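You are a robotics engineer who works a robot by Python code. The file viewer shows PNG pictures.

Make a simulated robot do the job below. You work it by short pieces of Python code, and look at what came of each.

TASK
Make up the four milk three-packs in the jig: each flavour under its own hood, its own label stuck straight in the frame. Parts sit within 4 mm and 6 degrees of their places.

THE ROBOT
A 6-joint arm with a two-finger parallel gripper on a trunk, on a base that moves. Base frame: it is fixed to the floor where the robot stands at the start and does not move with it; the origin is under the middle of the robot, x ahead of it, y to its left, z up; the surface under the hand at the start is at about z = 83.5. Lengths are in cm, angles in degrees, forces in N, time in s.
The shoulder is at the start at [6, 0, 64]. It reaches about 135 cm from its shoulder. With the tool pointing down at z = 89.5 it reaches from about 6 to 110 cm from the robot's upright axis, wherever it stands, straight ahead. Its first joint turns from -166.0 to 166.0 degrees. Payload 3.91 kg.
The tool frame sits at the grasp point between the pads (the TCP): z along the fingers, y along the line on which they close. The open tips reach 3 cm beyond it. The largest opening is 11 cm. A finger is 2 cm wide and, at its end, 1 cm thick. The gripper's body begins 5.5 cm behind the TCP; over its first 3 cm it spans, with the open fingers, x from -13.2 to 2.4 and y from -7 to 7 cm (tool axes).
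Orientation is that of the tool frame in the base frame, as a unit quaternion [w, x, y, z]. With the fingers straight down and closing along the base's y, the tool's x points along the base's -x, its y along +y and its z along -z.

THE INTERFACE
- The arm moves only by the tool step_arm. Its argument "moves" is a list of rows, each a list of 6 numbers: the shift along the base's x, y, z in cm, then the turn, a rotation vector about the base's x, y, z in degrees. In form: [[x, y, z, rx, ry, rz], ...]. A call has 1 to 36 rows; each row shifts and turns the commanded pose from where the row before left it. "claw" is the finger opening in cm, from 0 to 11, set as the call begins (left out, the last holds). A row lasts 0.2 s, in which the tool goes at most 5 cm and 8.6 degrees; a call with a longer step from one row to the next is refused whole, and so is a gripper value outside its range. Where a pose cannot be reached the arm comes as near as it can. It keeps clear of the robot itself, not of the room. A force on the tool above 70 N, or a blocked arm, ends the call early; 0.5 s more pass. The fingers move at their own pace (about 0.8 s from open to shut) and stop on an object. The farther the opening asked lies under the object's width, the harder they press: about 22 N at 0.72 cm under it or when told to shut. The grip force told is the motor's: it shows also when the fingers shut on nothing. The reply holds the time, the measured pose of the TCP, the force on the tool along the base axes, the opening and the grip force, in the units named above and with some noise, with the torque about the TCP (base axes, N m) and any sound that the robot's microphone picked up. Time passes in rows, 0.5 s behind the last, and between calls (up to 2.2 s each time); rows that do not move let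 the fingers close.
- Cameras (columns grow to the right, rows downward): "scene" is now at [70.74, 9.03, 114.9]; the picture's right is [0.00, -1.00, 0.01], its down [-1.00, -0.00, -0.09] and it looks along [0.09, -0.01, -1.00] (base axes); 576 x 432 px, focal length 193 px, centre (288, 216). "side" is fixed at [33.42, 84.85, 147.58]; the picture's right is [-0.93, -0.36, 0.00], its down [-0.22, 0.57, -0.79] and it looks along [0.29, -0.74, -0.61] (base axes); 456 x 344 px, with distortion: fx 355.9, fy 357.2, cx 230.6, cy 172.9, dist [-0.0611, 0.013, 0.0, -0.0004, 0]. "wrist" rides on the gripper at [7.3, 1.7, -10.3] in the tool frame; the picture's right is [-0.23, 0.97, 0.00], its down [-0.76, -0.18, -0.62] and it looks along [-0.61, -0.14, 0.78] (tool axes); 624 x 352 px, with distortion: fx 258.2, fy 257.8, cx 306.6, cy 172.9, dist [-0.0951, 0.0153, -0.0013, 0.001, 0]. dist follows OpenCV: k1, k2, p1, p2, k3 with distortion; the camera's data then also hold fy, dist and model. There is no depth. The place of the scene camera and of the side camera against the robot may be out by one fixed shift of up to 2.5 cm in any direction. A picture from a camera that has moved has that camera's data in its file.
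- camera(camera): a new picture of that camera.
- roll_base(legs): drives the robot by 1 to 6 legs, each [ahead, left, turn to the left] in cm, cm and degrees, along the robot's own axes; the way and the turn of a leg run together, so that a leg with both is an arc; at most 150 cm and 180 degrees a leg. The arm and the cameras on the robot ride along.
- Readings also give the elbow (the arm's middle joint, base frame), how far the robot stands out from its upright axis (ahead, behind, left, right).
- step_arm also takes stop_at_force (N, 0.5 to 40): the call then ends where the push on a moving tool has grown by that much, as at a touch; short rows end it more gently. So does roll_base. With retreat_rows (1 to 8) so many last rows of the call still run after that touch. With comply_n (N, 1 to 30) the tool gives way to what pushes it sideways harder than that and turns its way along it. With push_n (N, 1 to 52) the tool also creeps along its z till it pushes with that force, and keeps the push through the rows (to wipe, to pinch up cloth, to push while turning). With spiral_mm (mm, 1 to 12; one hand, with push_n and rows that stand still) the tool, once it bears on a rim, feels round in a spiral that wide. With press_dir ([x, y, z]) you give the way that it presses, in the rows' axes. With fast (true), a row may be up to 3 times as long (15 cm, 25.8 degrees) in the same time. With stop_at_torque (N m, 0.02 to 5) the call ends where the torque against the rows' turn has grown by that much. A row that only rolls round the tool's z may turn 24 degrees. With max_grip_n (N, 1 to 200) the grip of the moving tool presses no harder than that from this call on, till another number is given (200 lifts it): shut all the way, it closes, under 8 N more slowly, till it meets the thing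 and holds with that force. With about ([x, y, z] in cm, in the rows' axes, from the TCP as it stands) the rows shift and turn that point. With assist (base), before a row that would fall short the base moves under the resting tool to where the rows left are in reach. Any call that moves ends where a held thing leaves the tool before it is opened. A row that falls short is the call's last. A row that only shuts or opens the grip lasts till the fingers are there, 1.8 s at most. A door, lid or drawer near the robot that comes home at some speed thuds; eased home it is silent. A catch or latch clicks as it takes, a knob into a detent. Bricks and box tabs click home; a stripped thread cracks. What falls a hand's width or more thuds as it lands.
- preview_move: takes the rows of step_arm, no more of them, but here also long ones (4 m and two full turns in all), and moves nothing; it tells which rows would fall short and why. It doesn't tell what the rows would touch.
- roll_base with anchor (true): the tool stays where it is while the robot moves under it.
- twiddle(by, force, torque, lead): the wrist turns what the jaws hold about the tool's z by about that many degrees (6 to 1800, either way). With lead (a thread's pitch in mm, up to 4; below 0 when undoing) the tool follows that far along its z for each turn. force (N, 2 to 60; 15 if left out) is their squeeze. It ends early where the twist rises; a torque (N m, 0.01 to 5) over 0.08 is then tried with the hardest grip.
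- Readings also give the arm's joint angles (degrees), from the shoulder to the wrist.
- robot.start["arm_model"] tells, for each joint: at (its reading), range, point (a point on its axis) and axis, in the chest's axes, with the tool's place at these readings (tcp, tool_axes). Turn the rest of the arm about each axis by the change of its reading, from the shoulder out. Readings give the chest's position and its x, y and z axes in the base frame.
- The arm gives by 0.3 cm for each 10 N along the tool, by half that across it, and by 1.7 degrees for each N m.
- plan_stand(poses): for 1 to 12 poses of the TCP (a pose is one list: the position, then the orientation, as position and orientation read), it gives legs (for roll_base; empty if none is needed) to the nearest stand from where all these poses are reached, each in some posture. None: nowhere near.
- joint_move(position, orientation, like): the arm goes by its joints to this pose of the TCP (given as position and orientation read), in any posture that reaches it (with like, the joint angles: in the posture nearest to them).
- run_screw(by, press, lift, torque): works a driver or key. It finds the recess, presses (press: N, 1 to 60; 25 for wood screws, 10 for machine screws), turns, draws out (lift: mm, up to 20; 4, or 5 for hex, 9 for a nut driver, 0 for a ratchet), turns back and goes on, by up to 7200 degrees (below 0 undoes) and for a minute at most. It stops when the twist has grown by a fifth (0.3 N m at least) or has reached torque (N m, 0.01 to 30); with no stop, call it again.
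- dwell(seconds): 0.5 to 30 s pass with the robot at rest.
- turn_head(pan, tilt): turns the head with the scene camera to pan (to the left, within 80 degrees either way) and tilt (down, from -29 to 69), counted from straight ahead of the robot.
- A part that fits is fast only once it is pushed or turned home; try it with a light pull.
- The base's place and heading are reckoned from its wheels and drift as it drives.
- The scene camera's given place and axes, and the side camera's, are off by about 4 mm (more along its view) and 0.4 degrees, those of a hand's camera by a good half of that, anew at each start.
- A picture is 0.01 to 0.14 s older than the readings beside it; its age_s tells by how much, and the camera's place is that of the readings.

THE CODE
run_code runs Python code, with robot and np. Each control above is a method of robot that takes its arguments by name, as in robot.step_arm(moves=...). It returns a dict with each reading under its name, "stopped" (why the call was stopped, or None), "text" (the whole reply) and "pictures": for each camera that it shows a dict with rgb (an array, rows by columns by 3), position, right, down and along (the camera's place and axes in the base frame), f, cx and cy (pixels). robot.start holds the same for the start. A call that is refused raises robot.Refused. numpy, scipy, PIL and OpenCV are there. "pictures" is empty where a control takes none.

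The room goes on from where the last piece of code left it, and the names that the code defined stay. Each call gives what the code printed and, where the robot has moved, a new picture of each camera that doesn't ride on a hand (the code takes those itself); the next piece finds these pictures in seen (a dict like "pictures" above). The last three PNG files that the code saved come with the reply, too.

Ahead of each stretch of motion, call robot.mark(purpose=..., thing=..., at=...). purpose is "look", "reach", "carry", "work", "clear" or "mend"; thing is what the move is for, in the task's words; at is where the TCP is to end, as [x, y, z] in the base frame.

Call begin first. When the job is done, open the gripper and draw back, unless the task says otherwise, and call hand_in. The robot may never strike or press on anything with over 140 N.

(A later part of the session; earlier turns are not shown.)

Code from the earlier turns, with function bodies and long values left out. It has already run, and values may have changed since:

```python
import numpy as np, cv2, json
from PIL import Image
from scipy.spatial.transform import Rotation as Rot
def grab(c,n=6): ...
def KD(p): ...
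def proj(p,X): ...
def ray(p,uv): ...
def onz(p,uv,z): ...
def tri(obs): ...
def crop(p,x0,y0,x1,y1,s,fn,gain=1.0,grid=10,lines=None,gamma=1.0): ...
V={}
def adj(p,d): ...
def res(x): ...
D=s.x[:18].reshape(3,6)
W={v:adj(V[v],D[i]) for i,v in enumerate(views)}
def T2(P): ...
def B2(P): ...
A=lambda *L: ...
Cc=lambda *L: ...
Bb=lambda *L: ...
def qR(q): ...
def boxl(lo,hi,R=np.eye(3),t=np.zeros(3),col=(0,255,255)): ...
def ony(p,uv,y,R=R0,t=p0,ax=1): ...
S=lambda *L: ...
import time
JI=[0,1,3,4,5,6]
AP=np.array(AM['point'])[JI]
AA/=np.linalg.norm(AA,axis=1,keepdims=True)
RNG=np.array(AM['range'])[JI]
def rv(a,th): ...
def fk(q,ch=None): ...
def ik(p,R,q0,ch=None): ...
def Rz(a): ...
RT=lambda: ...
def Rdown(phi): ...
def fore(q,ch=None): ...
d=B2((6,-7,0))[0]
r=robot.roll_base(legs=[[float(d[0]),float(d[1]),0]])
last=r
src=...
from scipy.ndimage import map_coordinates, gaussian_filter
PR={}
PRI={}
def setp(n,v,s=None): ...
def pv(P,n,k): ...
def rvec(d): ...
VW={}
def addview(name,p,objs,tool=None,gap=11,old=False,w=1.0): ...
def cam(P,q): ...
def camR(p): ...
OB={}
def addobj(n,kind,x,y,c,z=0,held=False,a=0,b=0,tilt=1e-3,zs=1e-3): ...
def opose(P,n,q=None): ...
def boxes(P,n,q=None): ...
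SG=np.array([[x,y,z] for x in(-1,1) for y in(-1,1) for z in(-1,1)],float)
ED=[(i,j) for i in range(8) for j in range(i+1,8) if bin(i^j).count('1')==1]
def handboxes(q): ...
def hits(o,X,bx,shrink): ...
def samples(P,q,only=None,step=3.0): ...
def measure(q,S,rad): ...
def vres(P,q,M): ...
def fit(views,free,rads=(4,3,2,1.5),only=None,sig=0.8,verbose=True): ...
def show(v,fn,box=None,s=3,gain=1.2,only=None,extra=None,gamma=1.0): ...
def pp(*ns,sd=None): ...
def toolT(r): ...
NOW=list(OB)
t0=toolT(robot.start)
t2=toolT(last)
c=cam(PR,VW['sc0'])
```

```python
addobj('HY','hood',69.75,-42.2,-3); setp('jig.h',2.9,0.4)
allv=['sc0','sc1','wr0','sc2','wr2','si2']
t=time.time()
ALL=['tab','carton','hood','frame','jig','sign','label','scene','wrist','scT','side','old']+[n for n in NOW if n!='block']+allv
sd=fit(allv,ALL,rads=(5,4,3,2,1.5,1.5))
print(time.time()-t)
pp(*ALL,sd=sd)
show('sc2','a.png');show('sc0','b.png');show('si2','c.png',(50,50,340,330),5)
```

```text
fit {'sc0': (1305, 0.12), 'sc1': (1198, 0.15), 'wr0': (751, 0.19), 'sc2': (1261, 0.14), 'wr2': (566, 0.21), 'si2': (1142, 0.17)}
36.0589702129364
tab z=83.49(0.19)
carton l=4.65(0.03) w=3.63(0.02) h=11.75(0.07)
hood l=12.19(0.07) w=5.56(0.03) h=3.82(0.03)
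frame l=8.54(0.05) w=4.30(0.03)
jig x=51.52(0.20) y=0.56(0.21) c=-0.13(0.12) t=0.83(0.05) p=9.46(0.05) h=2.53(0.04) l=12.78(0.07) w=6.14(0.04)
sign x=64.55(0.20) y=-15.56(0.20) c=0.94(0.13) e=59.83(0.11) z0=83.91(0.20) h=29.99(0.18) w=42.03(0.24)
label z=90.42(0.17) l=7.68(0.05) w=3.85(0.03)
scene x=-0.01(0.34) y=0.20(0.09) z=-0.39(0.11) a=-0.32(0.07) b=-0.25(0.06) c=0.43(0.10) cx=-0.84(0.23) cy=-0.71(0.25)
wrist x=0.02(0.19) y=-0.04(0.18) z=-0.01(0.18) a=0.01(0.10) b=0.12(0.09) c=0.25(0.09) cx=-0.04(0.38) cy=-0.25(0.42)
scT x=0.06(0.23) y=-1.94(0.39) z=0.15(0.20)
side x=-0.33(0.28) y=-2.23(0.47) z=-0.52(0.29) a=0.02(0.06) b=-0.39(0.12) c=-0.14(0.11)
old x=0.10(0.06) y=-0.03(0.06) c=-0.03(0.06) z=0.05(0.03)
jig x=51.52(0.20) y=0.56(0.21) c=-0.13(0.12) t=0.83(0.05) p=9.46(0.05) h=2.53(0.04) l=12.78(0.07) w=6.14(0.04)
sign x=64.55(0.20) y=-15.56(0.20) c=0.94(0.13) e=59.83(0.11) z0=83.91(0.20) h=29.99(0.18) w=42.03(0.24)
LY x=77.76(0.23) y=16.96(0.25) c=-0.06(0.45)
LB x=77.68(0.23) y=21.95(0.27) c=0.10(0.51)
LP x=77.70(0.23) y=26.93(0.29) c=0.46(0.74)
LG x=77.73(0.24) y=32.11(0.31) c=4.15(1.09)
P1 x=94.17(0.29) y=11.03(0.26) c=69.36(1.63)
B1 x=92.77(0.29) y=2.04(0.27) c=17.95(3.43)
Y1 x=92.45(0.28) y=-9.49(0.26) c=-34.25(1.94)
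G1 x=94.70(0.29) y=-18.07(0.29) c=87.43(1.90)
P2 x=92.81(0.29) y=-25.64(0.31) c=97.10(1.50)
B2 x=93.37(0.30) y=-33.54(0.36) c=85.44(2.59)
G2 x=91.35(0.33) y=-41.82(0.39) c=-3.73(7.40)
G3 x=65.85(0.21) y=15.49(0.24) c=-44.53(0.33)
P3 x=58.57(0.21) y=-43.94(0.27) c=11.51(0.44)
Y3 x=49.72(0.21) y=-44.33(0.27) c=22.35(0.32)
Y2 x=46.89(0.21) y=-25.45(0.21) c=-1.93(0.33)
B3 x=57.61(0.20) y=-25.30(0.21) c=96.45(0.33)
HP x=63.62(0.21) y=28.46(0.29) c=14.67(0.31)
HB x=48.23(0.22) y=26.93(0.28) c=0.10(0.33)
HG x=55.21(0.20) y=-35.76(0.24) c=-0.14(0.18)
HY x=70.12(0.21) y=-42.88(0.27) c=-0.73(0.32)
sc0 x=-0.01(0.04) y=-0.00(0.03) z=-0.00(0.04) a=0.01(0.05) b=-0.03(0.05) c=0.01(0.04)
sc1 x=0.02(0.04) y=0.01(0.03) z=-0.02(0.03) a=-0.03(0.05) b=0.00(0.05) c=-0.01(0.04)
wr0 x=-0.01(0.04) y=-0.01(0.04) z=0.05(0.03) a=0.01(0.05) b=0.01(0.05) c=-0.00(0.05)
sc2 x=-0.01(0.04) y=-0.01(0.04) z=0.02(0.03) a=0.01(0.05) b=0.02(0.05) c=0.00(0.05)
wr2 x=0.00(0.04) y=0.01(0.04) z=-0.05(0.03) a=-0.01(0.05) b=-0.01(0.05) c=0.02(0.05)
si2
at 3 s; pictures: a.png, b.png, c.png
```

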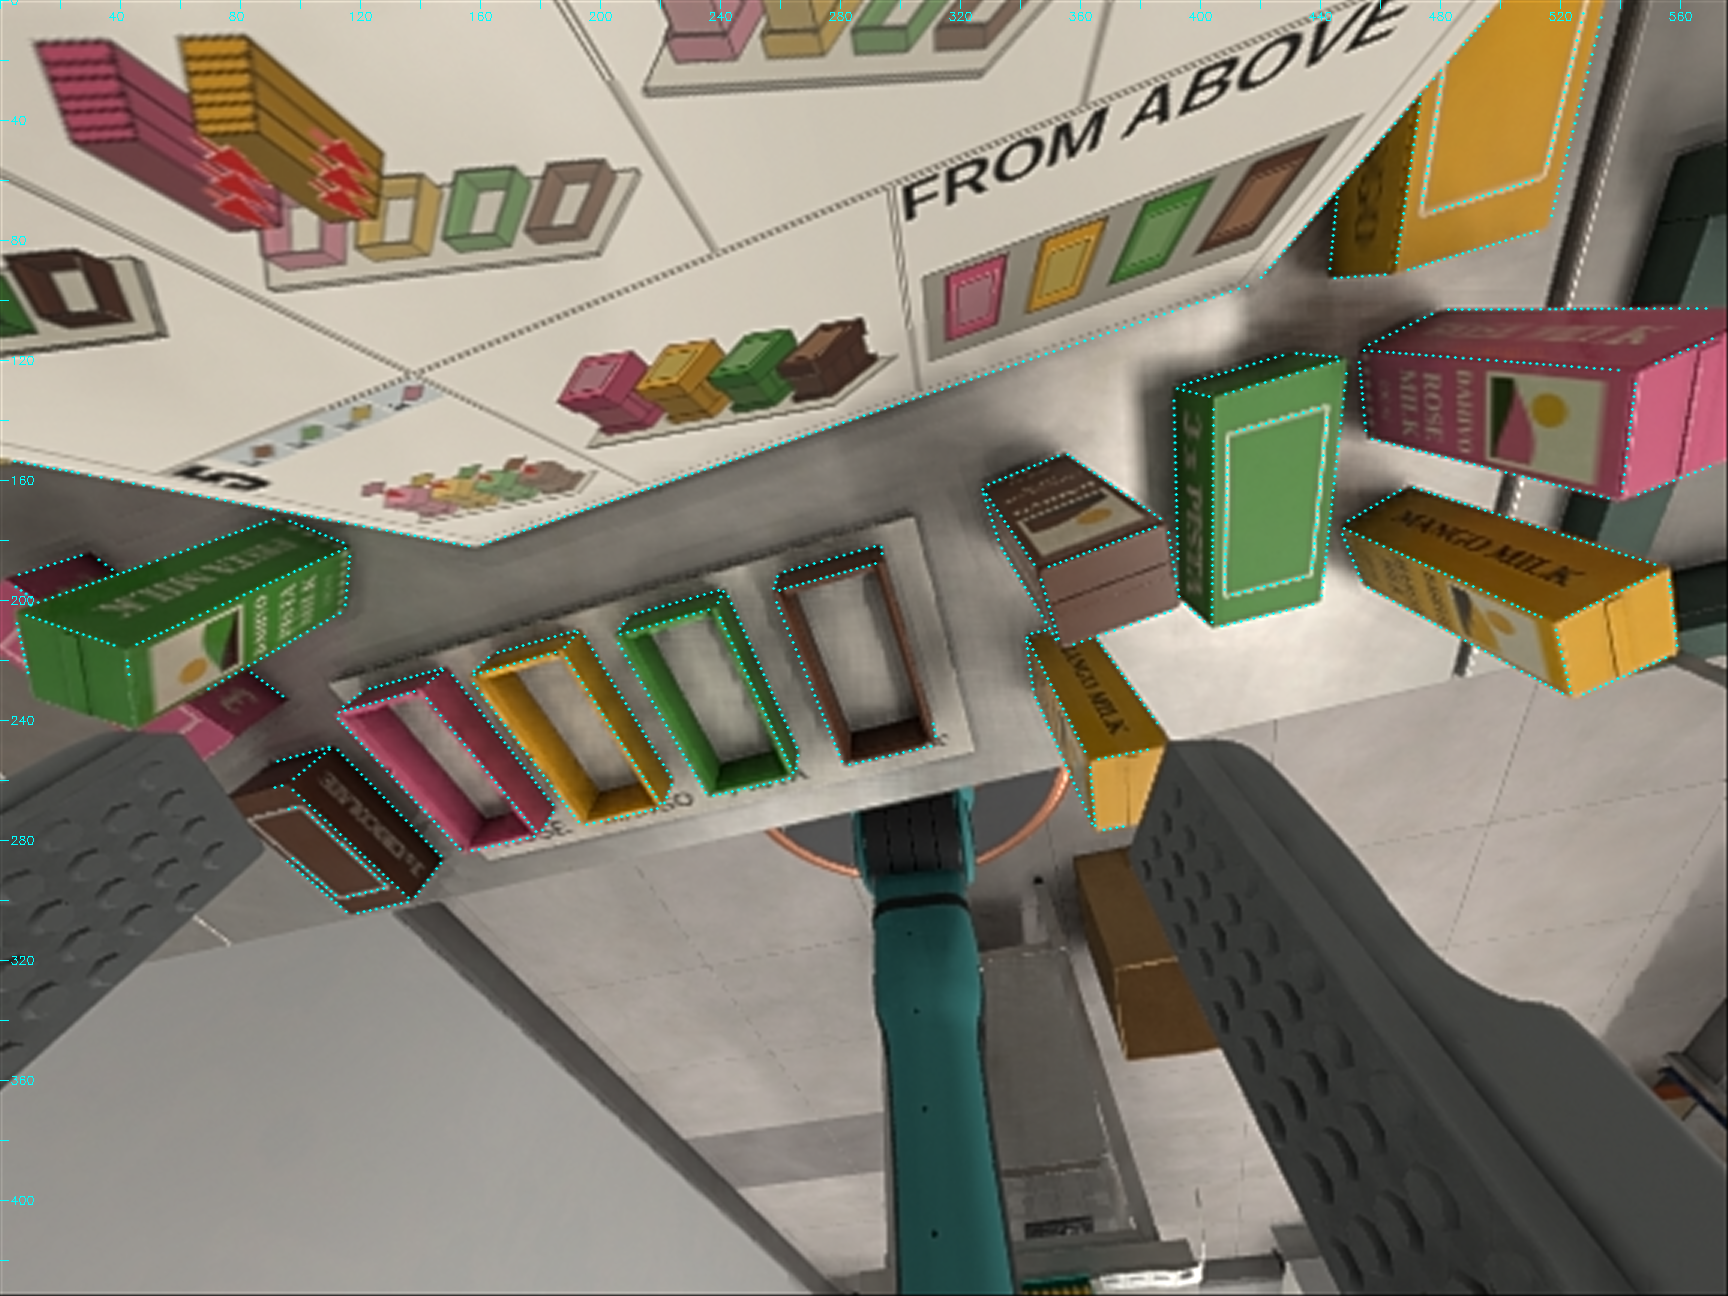

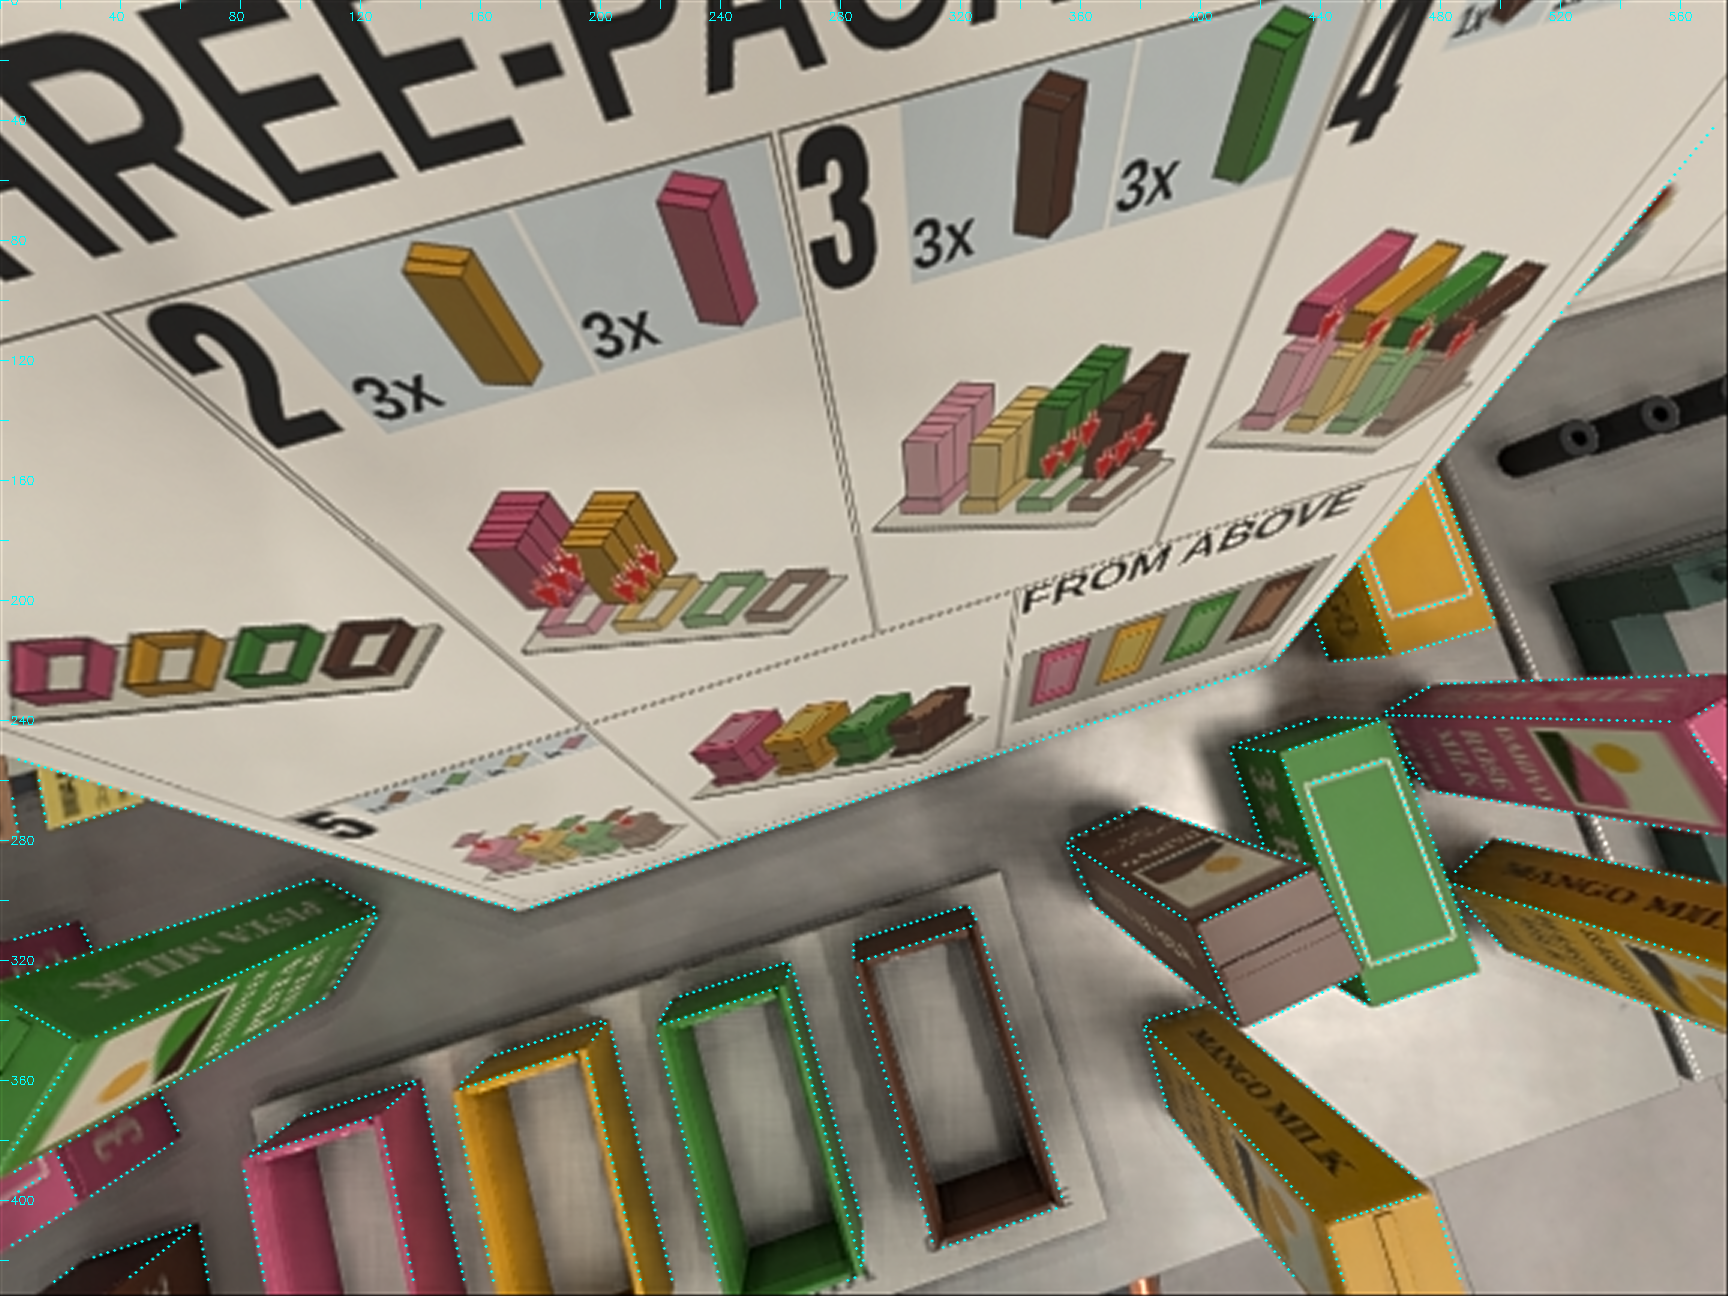

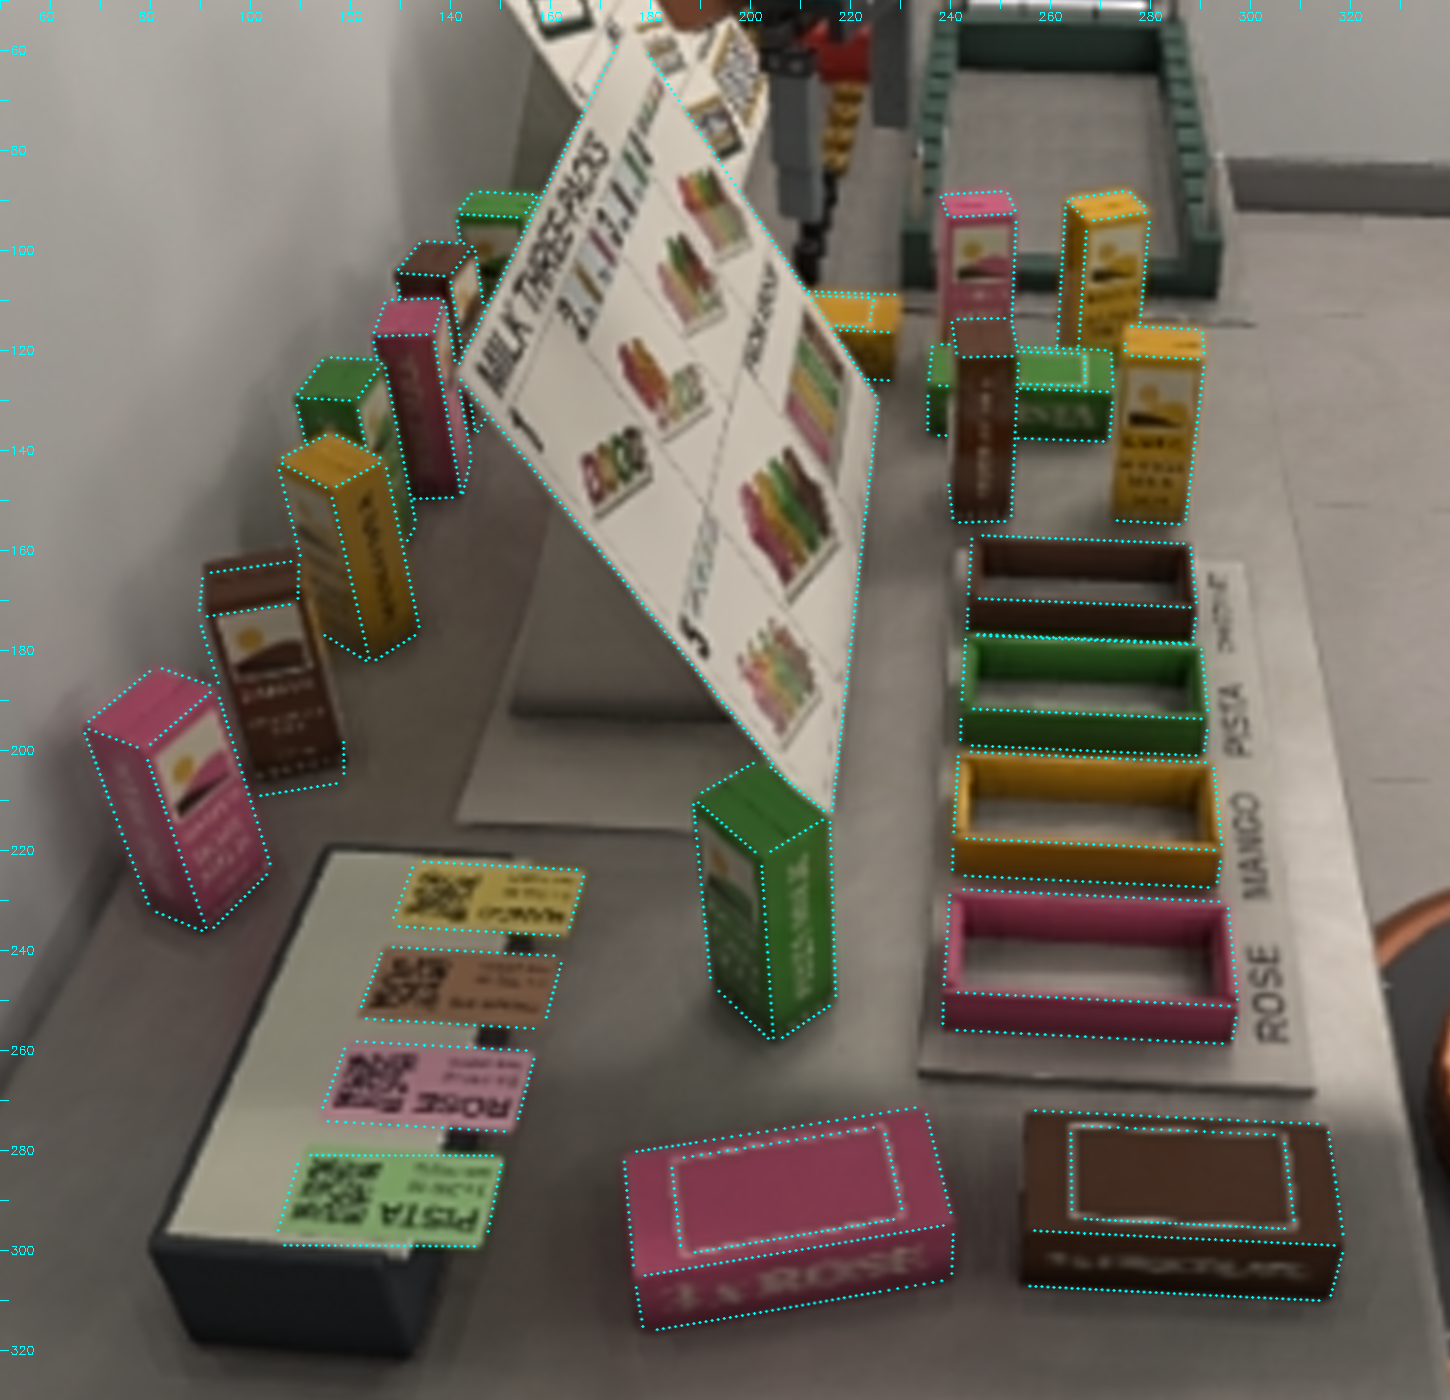

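```python
def rect(v,u0,u1,v0,v1,z,s=40,gain=1.3,R=None):
    "top view on plane z: up=+u, left=+v"
    c=cam(PR,VW[v]); U,Vv=np.meshgrid(np.arange(u1,u0,-1/s),np.arange(v1,v0,-1/s),indexing='ij')
    X=np.c_[U.ravel(),Vv.ravel(),np.full(U.size,z)]; uv=proj(c,X); Y=(X-c['position'])@c['R'].T
    uv[(Y[:,2]<0.3)|(np.hypot(Y[:,0],Y[:,1])>1.9*Y[:,2])]=-10; uv=uv.reshape(*U.shape,2).astype(np.float32)
    o=np.clip(cv2.remap(c['rgb'],uv[...,0],uv[...,1],cv2.INTER_CUBIC)*gain,0,255).astype(np.uint8).copy()
    for u in range(int(np.ceil(u0)),int(u1)+1):
        y=int((u1-u)*s); cv2.line(o,(0,y),(8,y),(0,255,255),1); cv2.putText(o,str(u),(10,y+4),0,0.4,(0,255,255),1)
    for vv in range(int(np.ceil(v0)),int(v1)+1):
        x=int((v1-vv)*s); cv2.line(o,(x,0),(x,8),(0,255,255),1); cv2.putText(o,str(vv),(x-8,20),0,0.4,(0,255,255),1)
    return o
zf=PR['tab.z']+PR['jig.t']
Image.fromarray(np.vstack([rect(v,43,60,-19,11,zf,s=45) for v in('sc0','sc1')])).save('a.png')
Image.fromarray(np.vstack([rect(v,43,60,-19,11,zf+PR['jig.h'],s=45) for v in('sc1','wr0')])).save('b.png')
c=cam(PR,VW['si2']); print('next sign top',onz(c,[(143.5,38.5),(168.5,9.5)],109.9),'bottom',onz(c,[(204.5,65)],84))
```

```text
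next sign top [[ 93.9  -51.54 109.9 ]
 [ 93.78 -92.58 109.9 ]] bottom [[ 79.53 -96.08  84.  ]]
at 3 s; pictures: a.png, b.png
```

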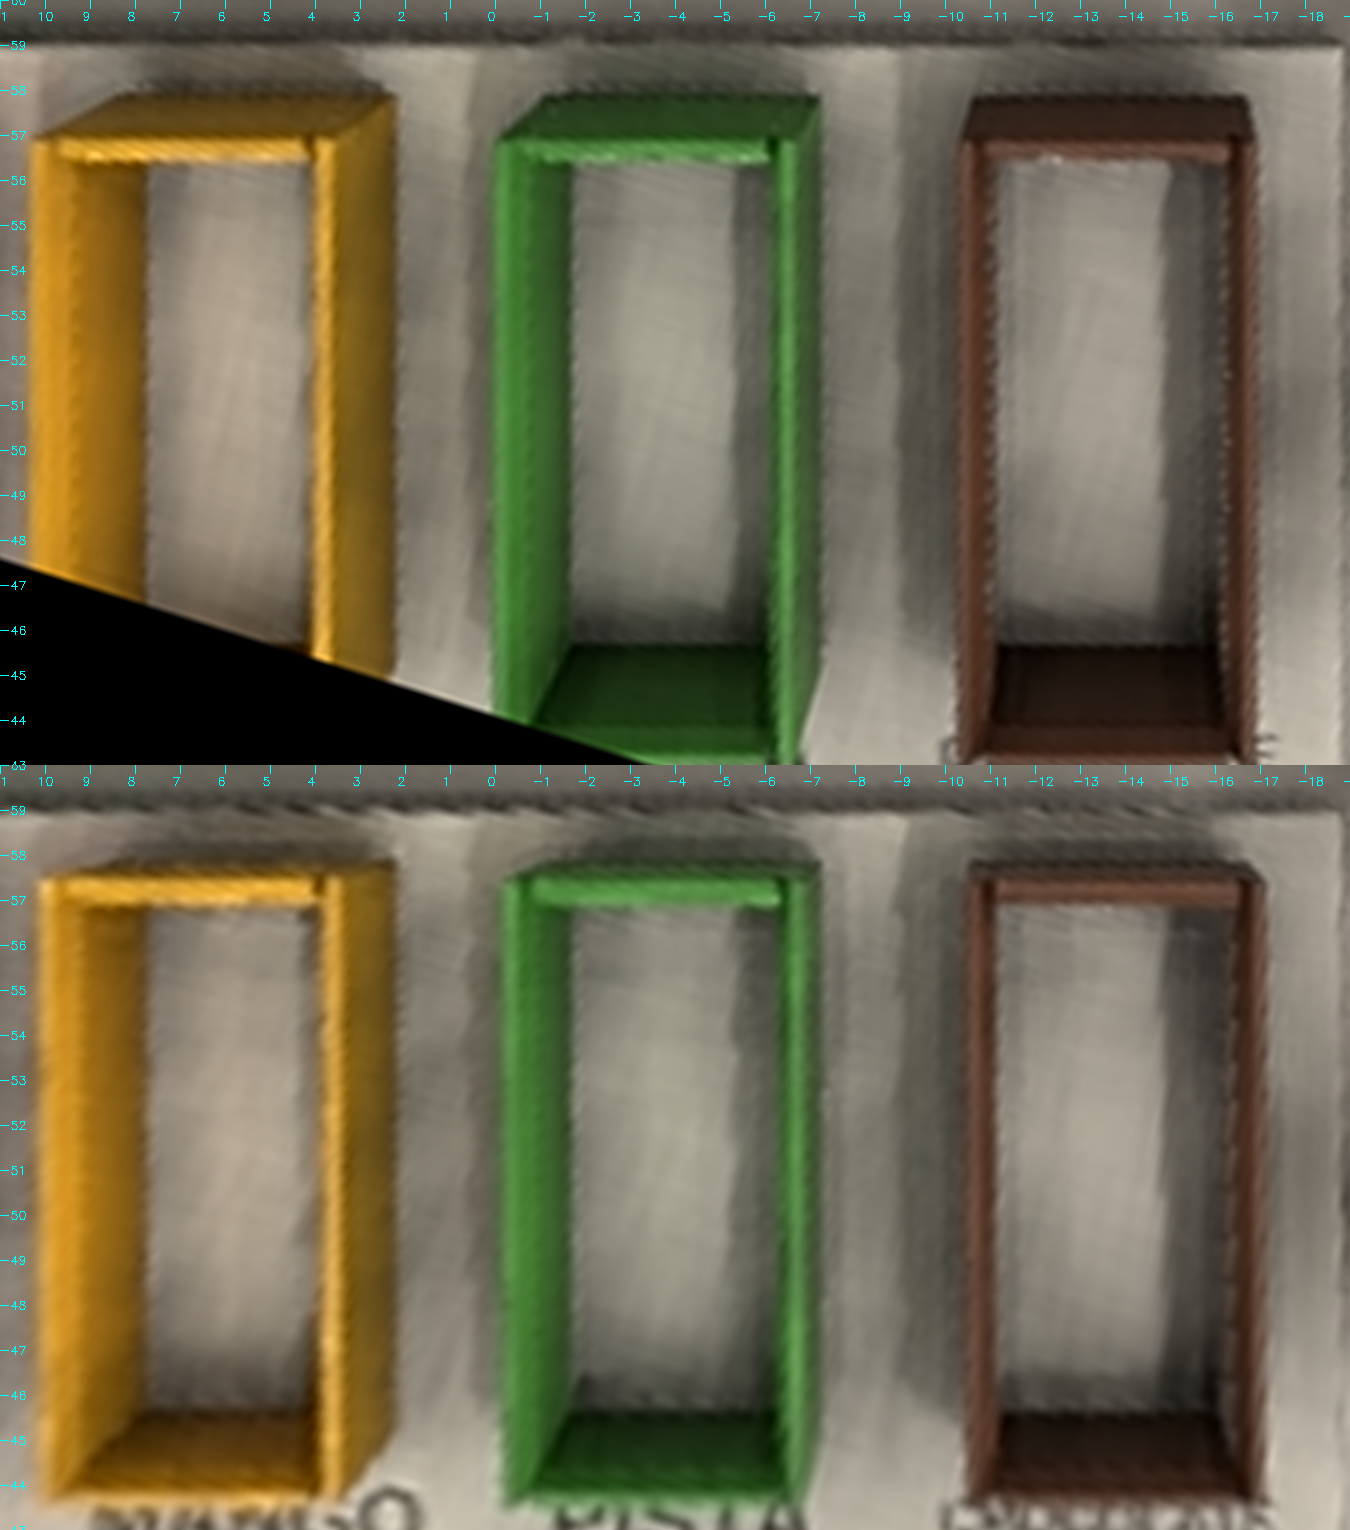

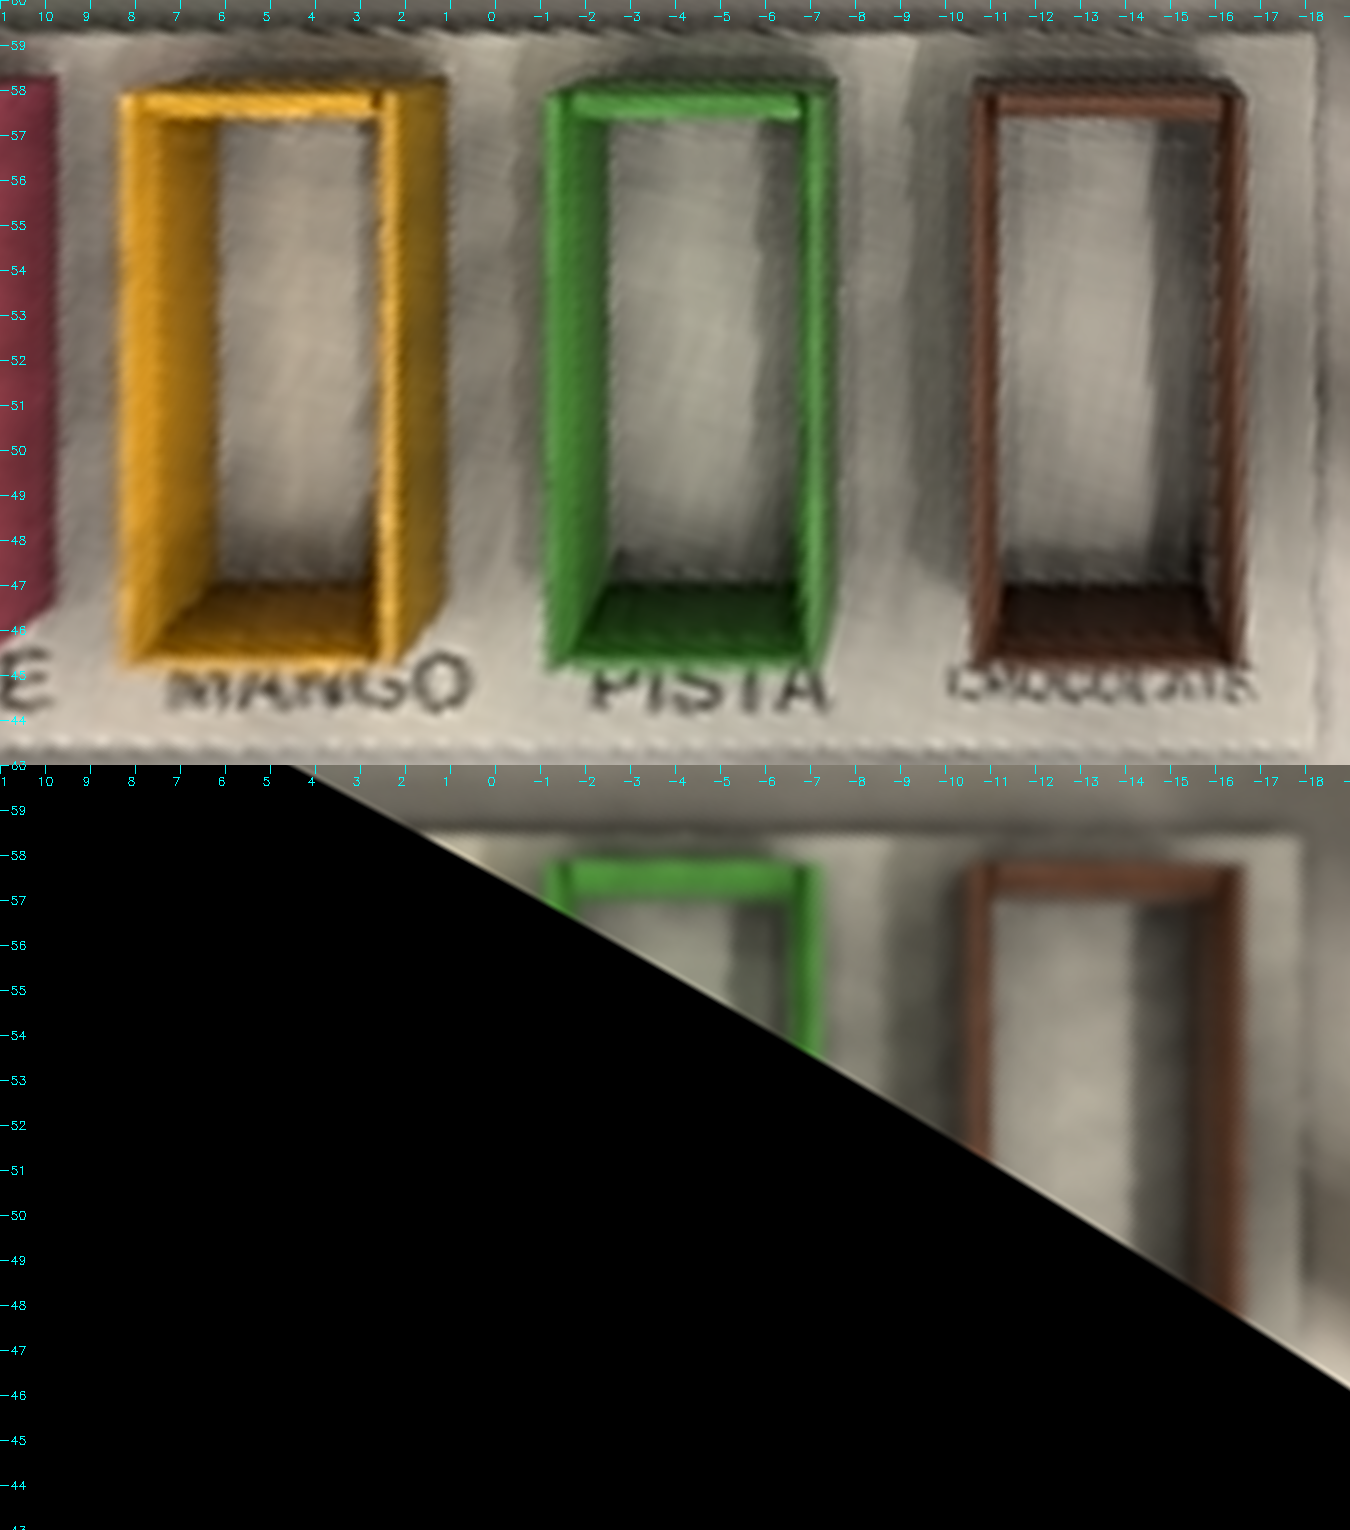

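```python
src2=r'''
from scipy.spatial.transform import Slerp
ST={}
def upd(r,resync=False):
    ST['r']=r; ST['p'],ST['R']=toolT(r); ST['q']=np.array(r['joint angles'])[JI]; ST['gap']=r['finger_gap']
    if resync or 'cp' not in ST: ST['cp'],ST['cR']=ST['p'].copy(),ST['R'].copy()
def ikT(p,R,q0): return ik(B2(p)[0],RT()@R,q0)
def boxpts(lo,hi,st=0.8):
    g=[np.linspace(a,b,max(2,int(np.ceil((b-a)/st))+1)) for a,b in zip(lo,hi)]; X=np.stack(np.meshgrid(*g,indexing='ij'),-1).reshape(-1,3)
    return X[((X==np.array(lo))|(X==np.array(hi))).any(1)]
HEAD={'tilt':30.2,'pan':0}
def headpts():
    X=boxpts((-4.3,-3.6,2.6),(0.9,3.6,8.9),1.0); X=np.vstack([X,boxpts((-1,-1.6,-1),(1,1.6,2.6),1.0)])
    return X@(rv(np.array([1.,0,0]),np.radians(-HEAD['pan']))@rv(np.array([0,1.,0]),np.radians(HEAD['tilt']+5.3))).T+[-8.4,0,-13]
def handparts(gap):
    g=gap/2; f=np.vstack([boxpts((-1,g,0.6),(1,g+1.0,3),0.5),boxpts((-1.05,g,-3.5),(1.05,g+1.5,0.6),0.6),boxpts((-1.3,g,-5.5),(1.3,g+1.5,-3.5))])
    return {'fingers':(np.vstack([f,f*[1,-1,1]]),0),'body':(boxpts((-2.4,-6.3,-10),(2.4,6.3,-5.5),1.0),0),'head':(headpts(),0),
     'bracket':(boxpts((-9,-1.2,-14),(-3,1.2,-11.4),1.2),0),'cam':(np.array([[8.3,1.9,-11.1]]),2.1),'camarm':(np.array([[4.5,1,-12],[6.3,1.4,-11.6],[6.5,1.4,-13]]),1.0),
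     'flange':(np.array([[0,0,z] for z in(-11.5,-13,-15,-17.)]),3.8)}
def armparts(q):
    Ts=fk(q)[2]; f=lambda i,P_:T2(Ts[i][0]@P_+Ts[i][1])[0]
    w=f(3,AP[4]); a=T2(Ts[3][0]@AA[3])[0]; j5=T2(Ts[3][0]@AA[4])[0]; e=f(1,AP[2]); s_=f(0,AP[1])
    return {'wrist':(np.array([w+k*j5 for k in(-1,0,1)]),5.2),'forearm':(np.array([w-a*t for t in np.arange(6,55,1.5)]),5.2),'upper':(np.linspace(s_,e,30),7.0)}
def envboxes(skip=()):
    E={}
    for n in NOW:
        if n in skip or OB[n]['held']: continue
        for i,b in enumerate(boxes(PR,n)):
            if b[3]=='line': continue
            R,t,h,_=b
            if n=='sign': t=t-R[:,2]*0.25; h=h+[0.1,0.1,0.25]
            if n=='jig' and i<4:
                for k,(o_,hh) in enumerate([((h[0]-.22,0,0),(.22,h[1],h[2])),((-h[0]+.22,0,0),(.22,h[1],h[2])),((0,h[1]-.27,0),(h[0],.27,h[2])),((0,-h[1]+.27,0),(h[0],.27,h[2]))]): E[f'jig{i}{k}']=(R,t+R@np.array(o_),np.array(hh))
                continue
            E[n+(str(i) if i else '')]=(R,t,h)
    ab=lambda lo,hi:(np.eye(3),(np.array(lo)+hi)/2,(np.array(hi)-np.array(lo))/2)
    if 'table' not in skip: E['table']=ab((37.8,-200,60),(100,55,PR['tab.z']))
    E['wall']=ab((WALL,-200,0),(120,200,250)); E['stand']=ab((76,-29,83.5),(83,-1.5,103)); 
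    R2=rv(np.array([0,1.,0]),np.radians(-60)); E['sign2']=(R2,np.array([79,-72.3,84])+R2@[15,0,-0.3],np.array([15.2,21.2,0.4])); E['stand2']=ab((88,-86,83.5),(98,-57,103))
    E['track']=ab((40,-90,83.5),(62,-53,88))
    return E
WALL=100.2
def sdist(X,b):
    d=np.abs((X-b[1])@b[0])-b[2]; return np.linalg.norm(np.maximum(d,0),axis=1)+np.minimum(d.max(1),0)
def heldpts(n):
    R,t,h,_=boxes(PR,n,{'tool':(np.zeros(3),np.eye(3))})[0]; return boxpts(-h,h,0.8)@R.T+t
def check(path,gap=None,held=None,skip=(),q0=None,top=5,quiet=False,sub=2):
    gap=ST['gap'] if gap is None else gap; q=ST['q'].copy() if q0 is None else q0; E=envboxes(skip); hp=handparts(gap); best={}; Q=[]; emax=0
    if held is not None: hp['held']=(heldpts(held) if isinstance(held,str) else held,0)
    full=[path[0]]
    for a,b in zip(path[:-1],path[1:]):
        w_=Rot.from_matrix(b[1]@a[1].T).as_rotvec()
        for k in range(1,sub+1): full.append((a[0]+(b[0]-a[0])*k/sub,Rot.from_rotvec(w_*k/sub).as_matrix()@a[1]))
    for i,(p,R) in enumerate(full):
        q,e=ikT(p,R,q); Q.append(q); emax=max(emax,e)
        parts={k:(X@R.T+p,r) for k,(X,r) in hp.items()}; parts.update(armparts(q))
        for k,(X,r) in parts.items():
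            cen=X.mean(0); rad=np.linalg.norm(X-cen,axis=1).max()+r
            for en,b in E.items():
                if sdist(cen[None],b)[0]-rad>4: continue
                d=sdist(X,b).min()-r
                if d<best.get((k,en),(9e9,))[0]: best[(k,en)]=(d,i/sub)
    Q=np.array(Q); L=sorted(best.items(),key=lambda kv:kv[1][0])
    if not quiet:
        print(f'rows {len(path)-1} ikerr {emax:.2f} qend',Q[-1].round(0),'limit margin',np.minimum(Q-RNG[:,0],RNG[:,1]-Q).min(0).round(0),'max dq',(np.abs(np.diff(Q,axis=0)).max(0)*sub).round(0) if len(Q)>1 else '')
        print('   ','; '.join(f'{a}-{b} {d:.1f}@{i:g}' for (a,b),(d,i) in L[:top]))
    return L,Q,emax
def mkpath(wps,vmax=4.5,wmax=8.0,blend=4.0,acc=1.6,start=None,vend=0.5):
    "corner-rounded path through (pos,R); returns list of poses, first is the start"
    pts=[start or (ST['cp'],ST['cR'])]+[(np.array(w[0],float),w[1]) for w in wps]; bl=[0]+[w[2] if len(w)>2 else blend for w in wps]
    kk=vmax/np.radians(wmax); P_=[];R_=[]
    def itp(a,b,t): return (a[0]+(b[0]-a[0])*t,Rot.from_rotvec(Rot.from_matrix(b[1]@a[1].T).as_rotvec()*t).as_matrix()@a[1])
    def ln(a,b): return max(np.linalg.norm(b[0]-a[0]),kk*Rot.from_matrix(b[1]@a[1].T).magnitude())
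    Ls=[max(ln(a,b),1e-6) for a,b in zip(pts[:-1],pts[1:])]; dense=[pts[0]]
    for i in range(len(Ls)):
        a,b=pts[i],pts[i+1]; t0=min(bl[i]/Ls[i],0.5) if i>0 else 0; t1=1-min(bl[i+1]/Ls[i],0.5) if i<len(Ls)-1 else 1
        for t in np.linspace(t0,t1,max(2,int(Ls[i]*(t1-t0)*2)))[1:]: dense.append(itp(a,b,t))
        if i<len(Ls)-1 and bl[i+1]>0:
            A_=itp(a,b,t1); C_=itp(b,pts[i+2],min(bl[i+1]/Ls[i+1],0.5))
            for t in np.linspace(0,1,14)[1:]: dense.append(itp(itp(A_,b,t),itp(b,C_,t),t))
    s_=np.r_[0,np.cumsum([ln(a,b) for a,b in zip(dense[:-1],dense[1:])])]; Ltot=s_[-1]
    for N in range(1,400):
        k=np.arange(N); v=np.minimum(np.minimum(acc*(k+1),vend+acc*0.7*(N-1-k)+0.2),vmax)
        if v.sum()>=Ltot: break
    ss=np.cumsum(v)/v.sum()*Ltot; out=[pts[0]]
    for x in ss:
        j=min(max(np.searchsorted(s_,x),1),len(s_)-1); out.append(itp(dense[j-1],dense[j],(x-s_[j-1])/max(s_[j]-s_[j-1],1e-9)))
    return out
def rows_of(path): return [[float(x) for x in np.r_[B2(b[0]-a[0])[0],B2(Rot.from_matrix(b[1]@a[1].T).as_rotvec(degrees=True))[0]]] for a,b in zip(path[:-1],path[1:])]
def brief(r):
    e=Rot.from_matrix(ST['R']@ST['cR'].T).as_rotvec(degrees=True)
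    print(f"t={r['time']} p={ST['p']} dp={ST['p']-ST['cp']} dR={e} F={T2(r['ft_force'])[0]} Tq={T2(r['ft_torque'])[0]} gap={r['finger_gap']} gf={r['finger_force']} stopped={r['stopped']}")
    ex=[l for l in r['text'].split('\n') if l.split(':')[0] not in('time','position','orientation','ft_force','ft_torque','finger_gap','finger_force','joint angles','elbow','robot x, y, heading','stands out','chest position','chest axes','head pan, tilt')]
    if ex: print('   ',ex)
def run(path,**kw):
    rows=rows_of(path); i=0
    while i<len(rows):
        n=36 if len(rows)-i<=36 else min(36,(len(rows)-i+1)//2)
        r=robot.step_arm(moves=rows[i:i+n],**kw); i=min(i+n,len(rows)); ST['cp'],ST['cR']=path[i][0].copy(),path[i][1].copy()
        upd(r)
        if r['stopped']: brief(r); upd(r,True); return r
    brief(r); return r
def grip(g,n=1,**kw):
    r=robot.step_arm(moves=[[0,0,0,0,0,0]]*n,claw=g,**kw); upd(r); brief(r); return r
def mark(purpose,thing,p): robot.mark(purpose=purpose,thing=thing,at=[round(float(x),1) for x in B2(p)[0]])
CNT=[10]
def look(cams=('scene','wrist'),n=5):
    CNT[0]+=1; ids=[]
    for c in cams:
        p=grab(c,n); i={'scene':'sc','wrist':'wr','side':'si'}[c]+str(CNT[0]); addview(i,p,NOW,(ST['p'].copy(),ST['R'].copy()),ST['gap']); ids.append(i)
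    return ids
def Rlean(phi,lean=0,roll=0): return Rdown(phi)@rv(np.array([0,1.,0]),np.radians(lean))@rv(np.array([1.,0,0]),np.radians(roll))
def slot(i,k): 
    return (Rz(PR['jig.c'])@np.array([k,(1.5-i)*PR['jig.p'],0]))[:2]+pv(PR,'jig','xy')
'''
open('lib2.py','w').write(src2); exec(src2)
CH={'p':np.array(last['chest position']),'R':np.array(last['chest axes']).T}
upd(last,True); print(T2(fk(ST['q'])[0]),ST['p'],T2(CH['p']))
setp('LG.c',0,20);setp('LG.y',31.95,3);setp('B1.y',1.15,3);setp('B1.x',93.0,3);setp('B1.c',22,20)
# overlay the hand model on the side picture
c=cam(PR,VW['si2']); o=crop(c,150,0,290,110,10,None,1.5)
for k,(X,r) in {**{k:(X@ST['R'].T+ST['p'],r) for k,(X,r) in handparts(11).items()},**armparts(ST['q'])}.items():
    for P_,uv in zip(X,(proj(c,X)-[150,0])*10):
        if np.abs(uv).max()<3000: cv2.circle(o,(int(uv[0]),int(uv[1])),max(1,int(r*3559/((P_-c['position'])@c['R'][2]))),(255,255,0),1)
Image.fromarray(o).save('a.png')
x,y,cc=pv(PR,'Y2','xyc')
path=mkpath([((x,y,103),Rdown(cc+90))]); check(path,7.5)
print(robot.preview_move(moves=rows_of(path))['text'])
```

```text
[[ 64.73 -15.62 113.39]] [ 65.04 -15.71 113.22] [[12.08 -8.95 63.96]]
rows 13 ikerr 0.00 qend [  8. -20. 113.   0.  88.  67.] limit margin [154.  64.  34. 164.  19. 105.] max dq [2. 2. 3. 0. 1. 6.]
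    fingers-Y2 5.0@13; upper-table 18.9@0; upper-jig4 22.8@0; upper-jig32 26.3@0; upper-jig31 26.3@0
every row is in reach
at 3 s; pictures: scene, side, a.png
```

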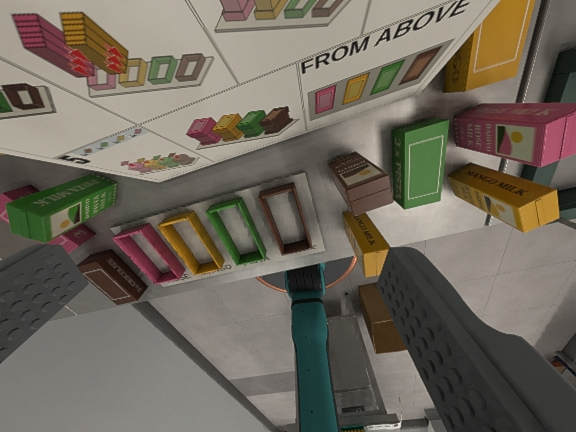

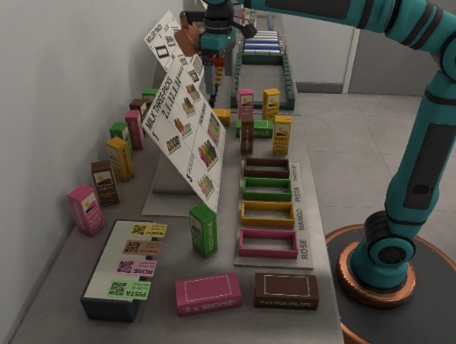

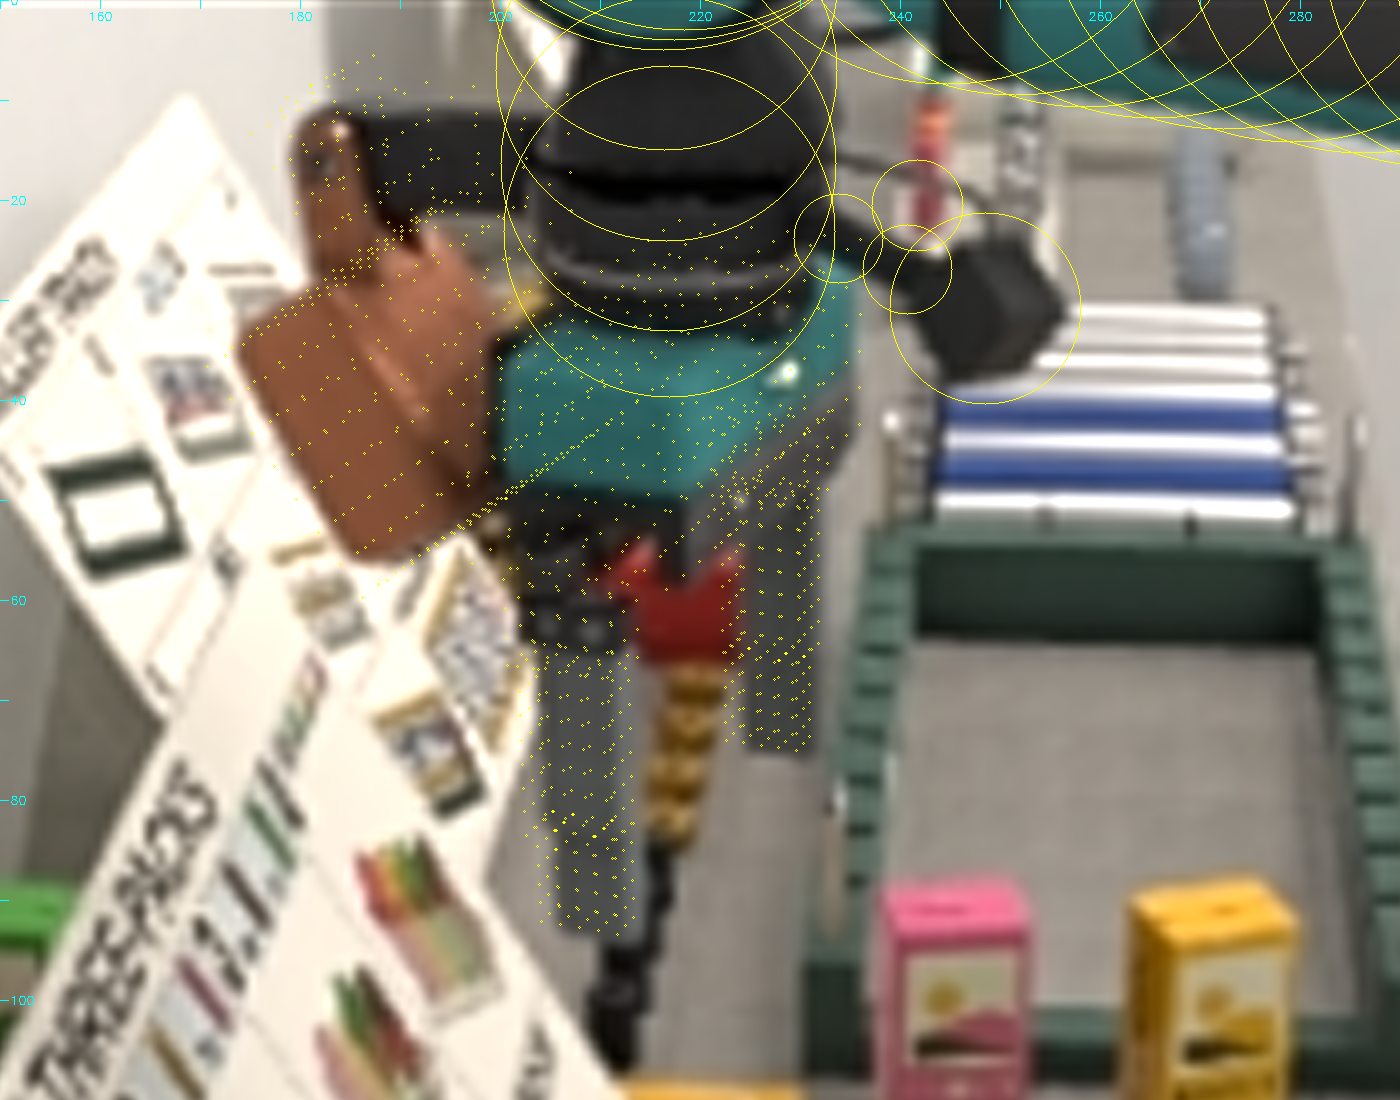

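```python
mark('reach','mango carton',(x,y,95))
r=run(path,claw=7.5)
ids=look(('scene','wrist','side'))
show(ids[0],'a.png');show(ids[1],'b.png')
```

```text
t=6.9 p=[ 46.68 -25.23 103.08] dp=[-0.21  0.21  0.08] dR=[ 0.    0.   -0.22] F=[-0.21  1.01  0.1 ] Tq=[-0.02 -0.03  0.  ] gap=7.48 gf=0.0 stopped=None
    ["joints allow a turn about the tool's z of: [100.0, -230.0]"]
at 7 s; pictures: scene, side, a.png, b.png
```

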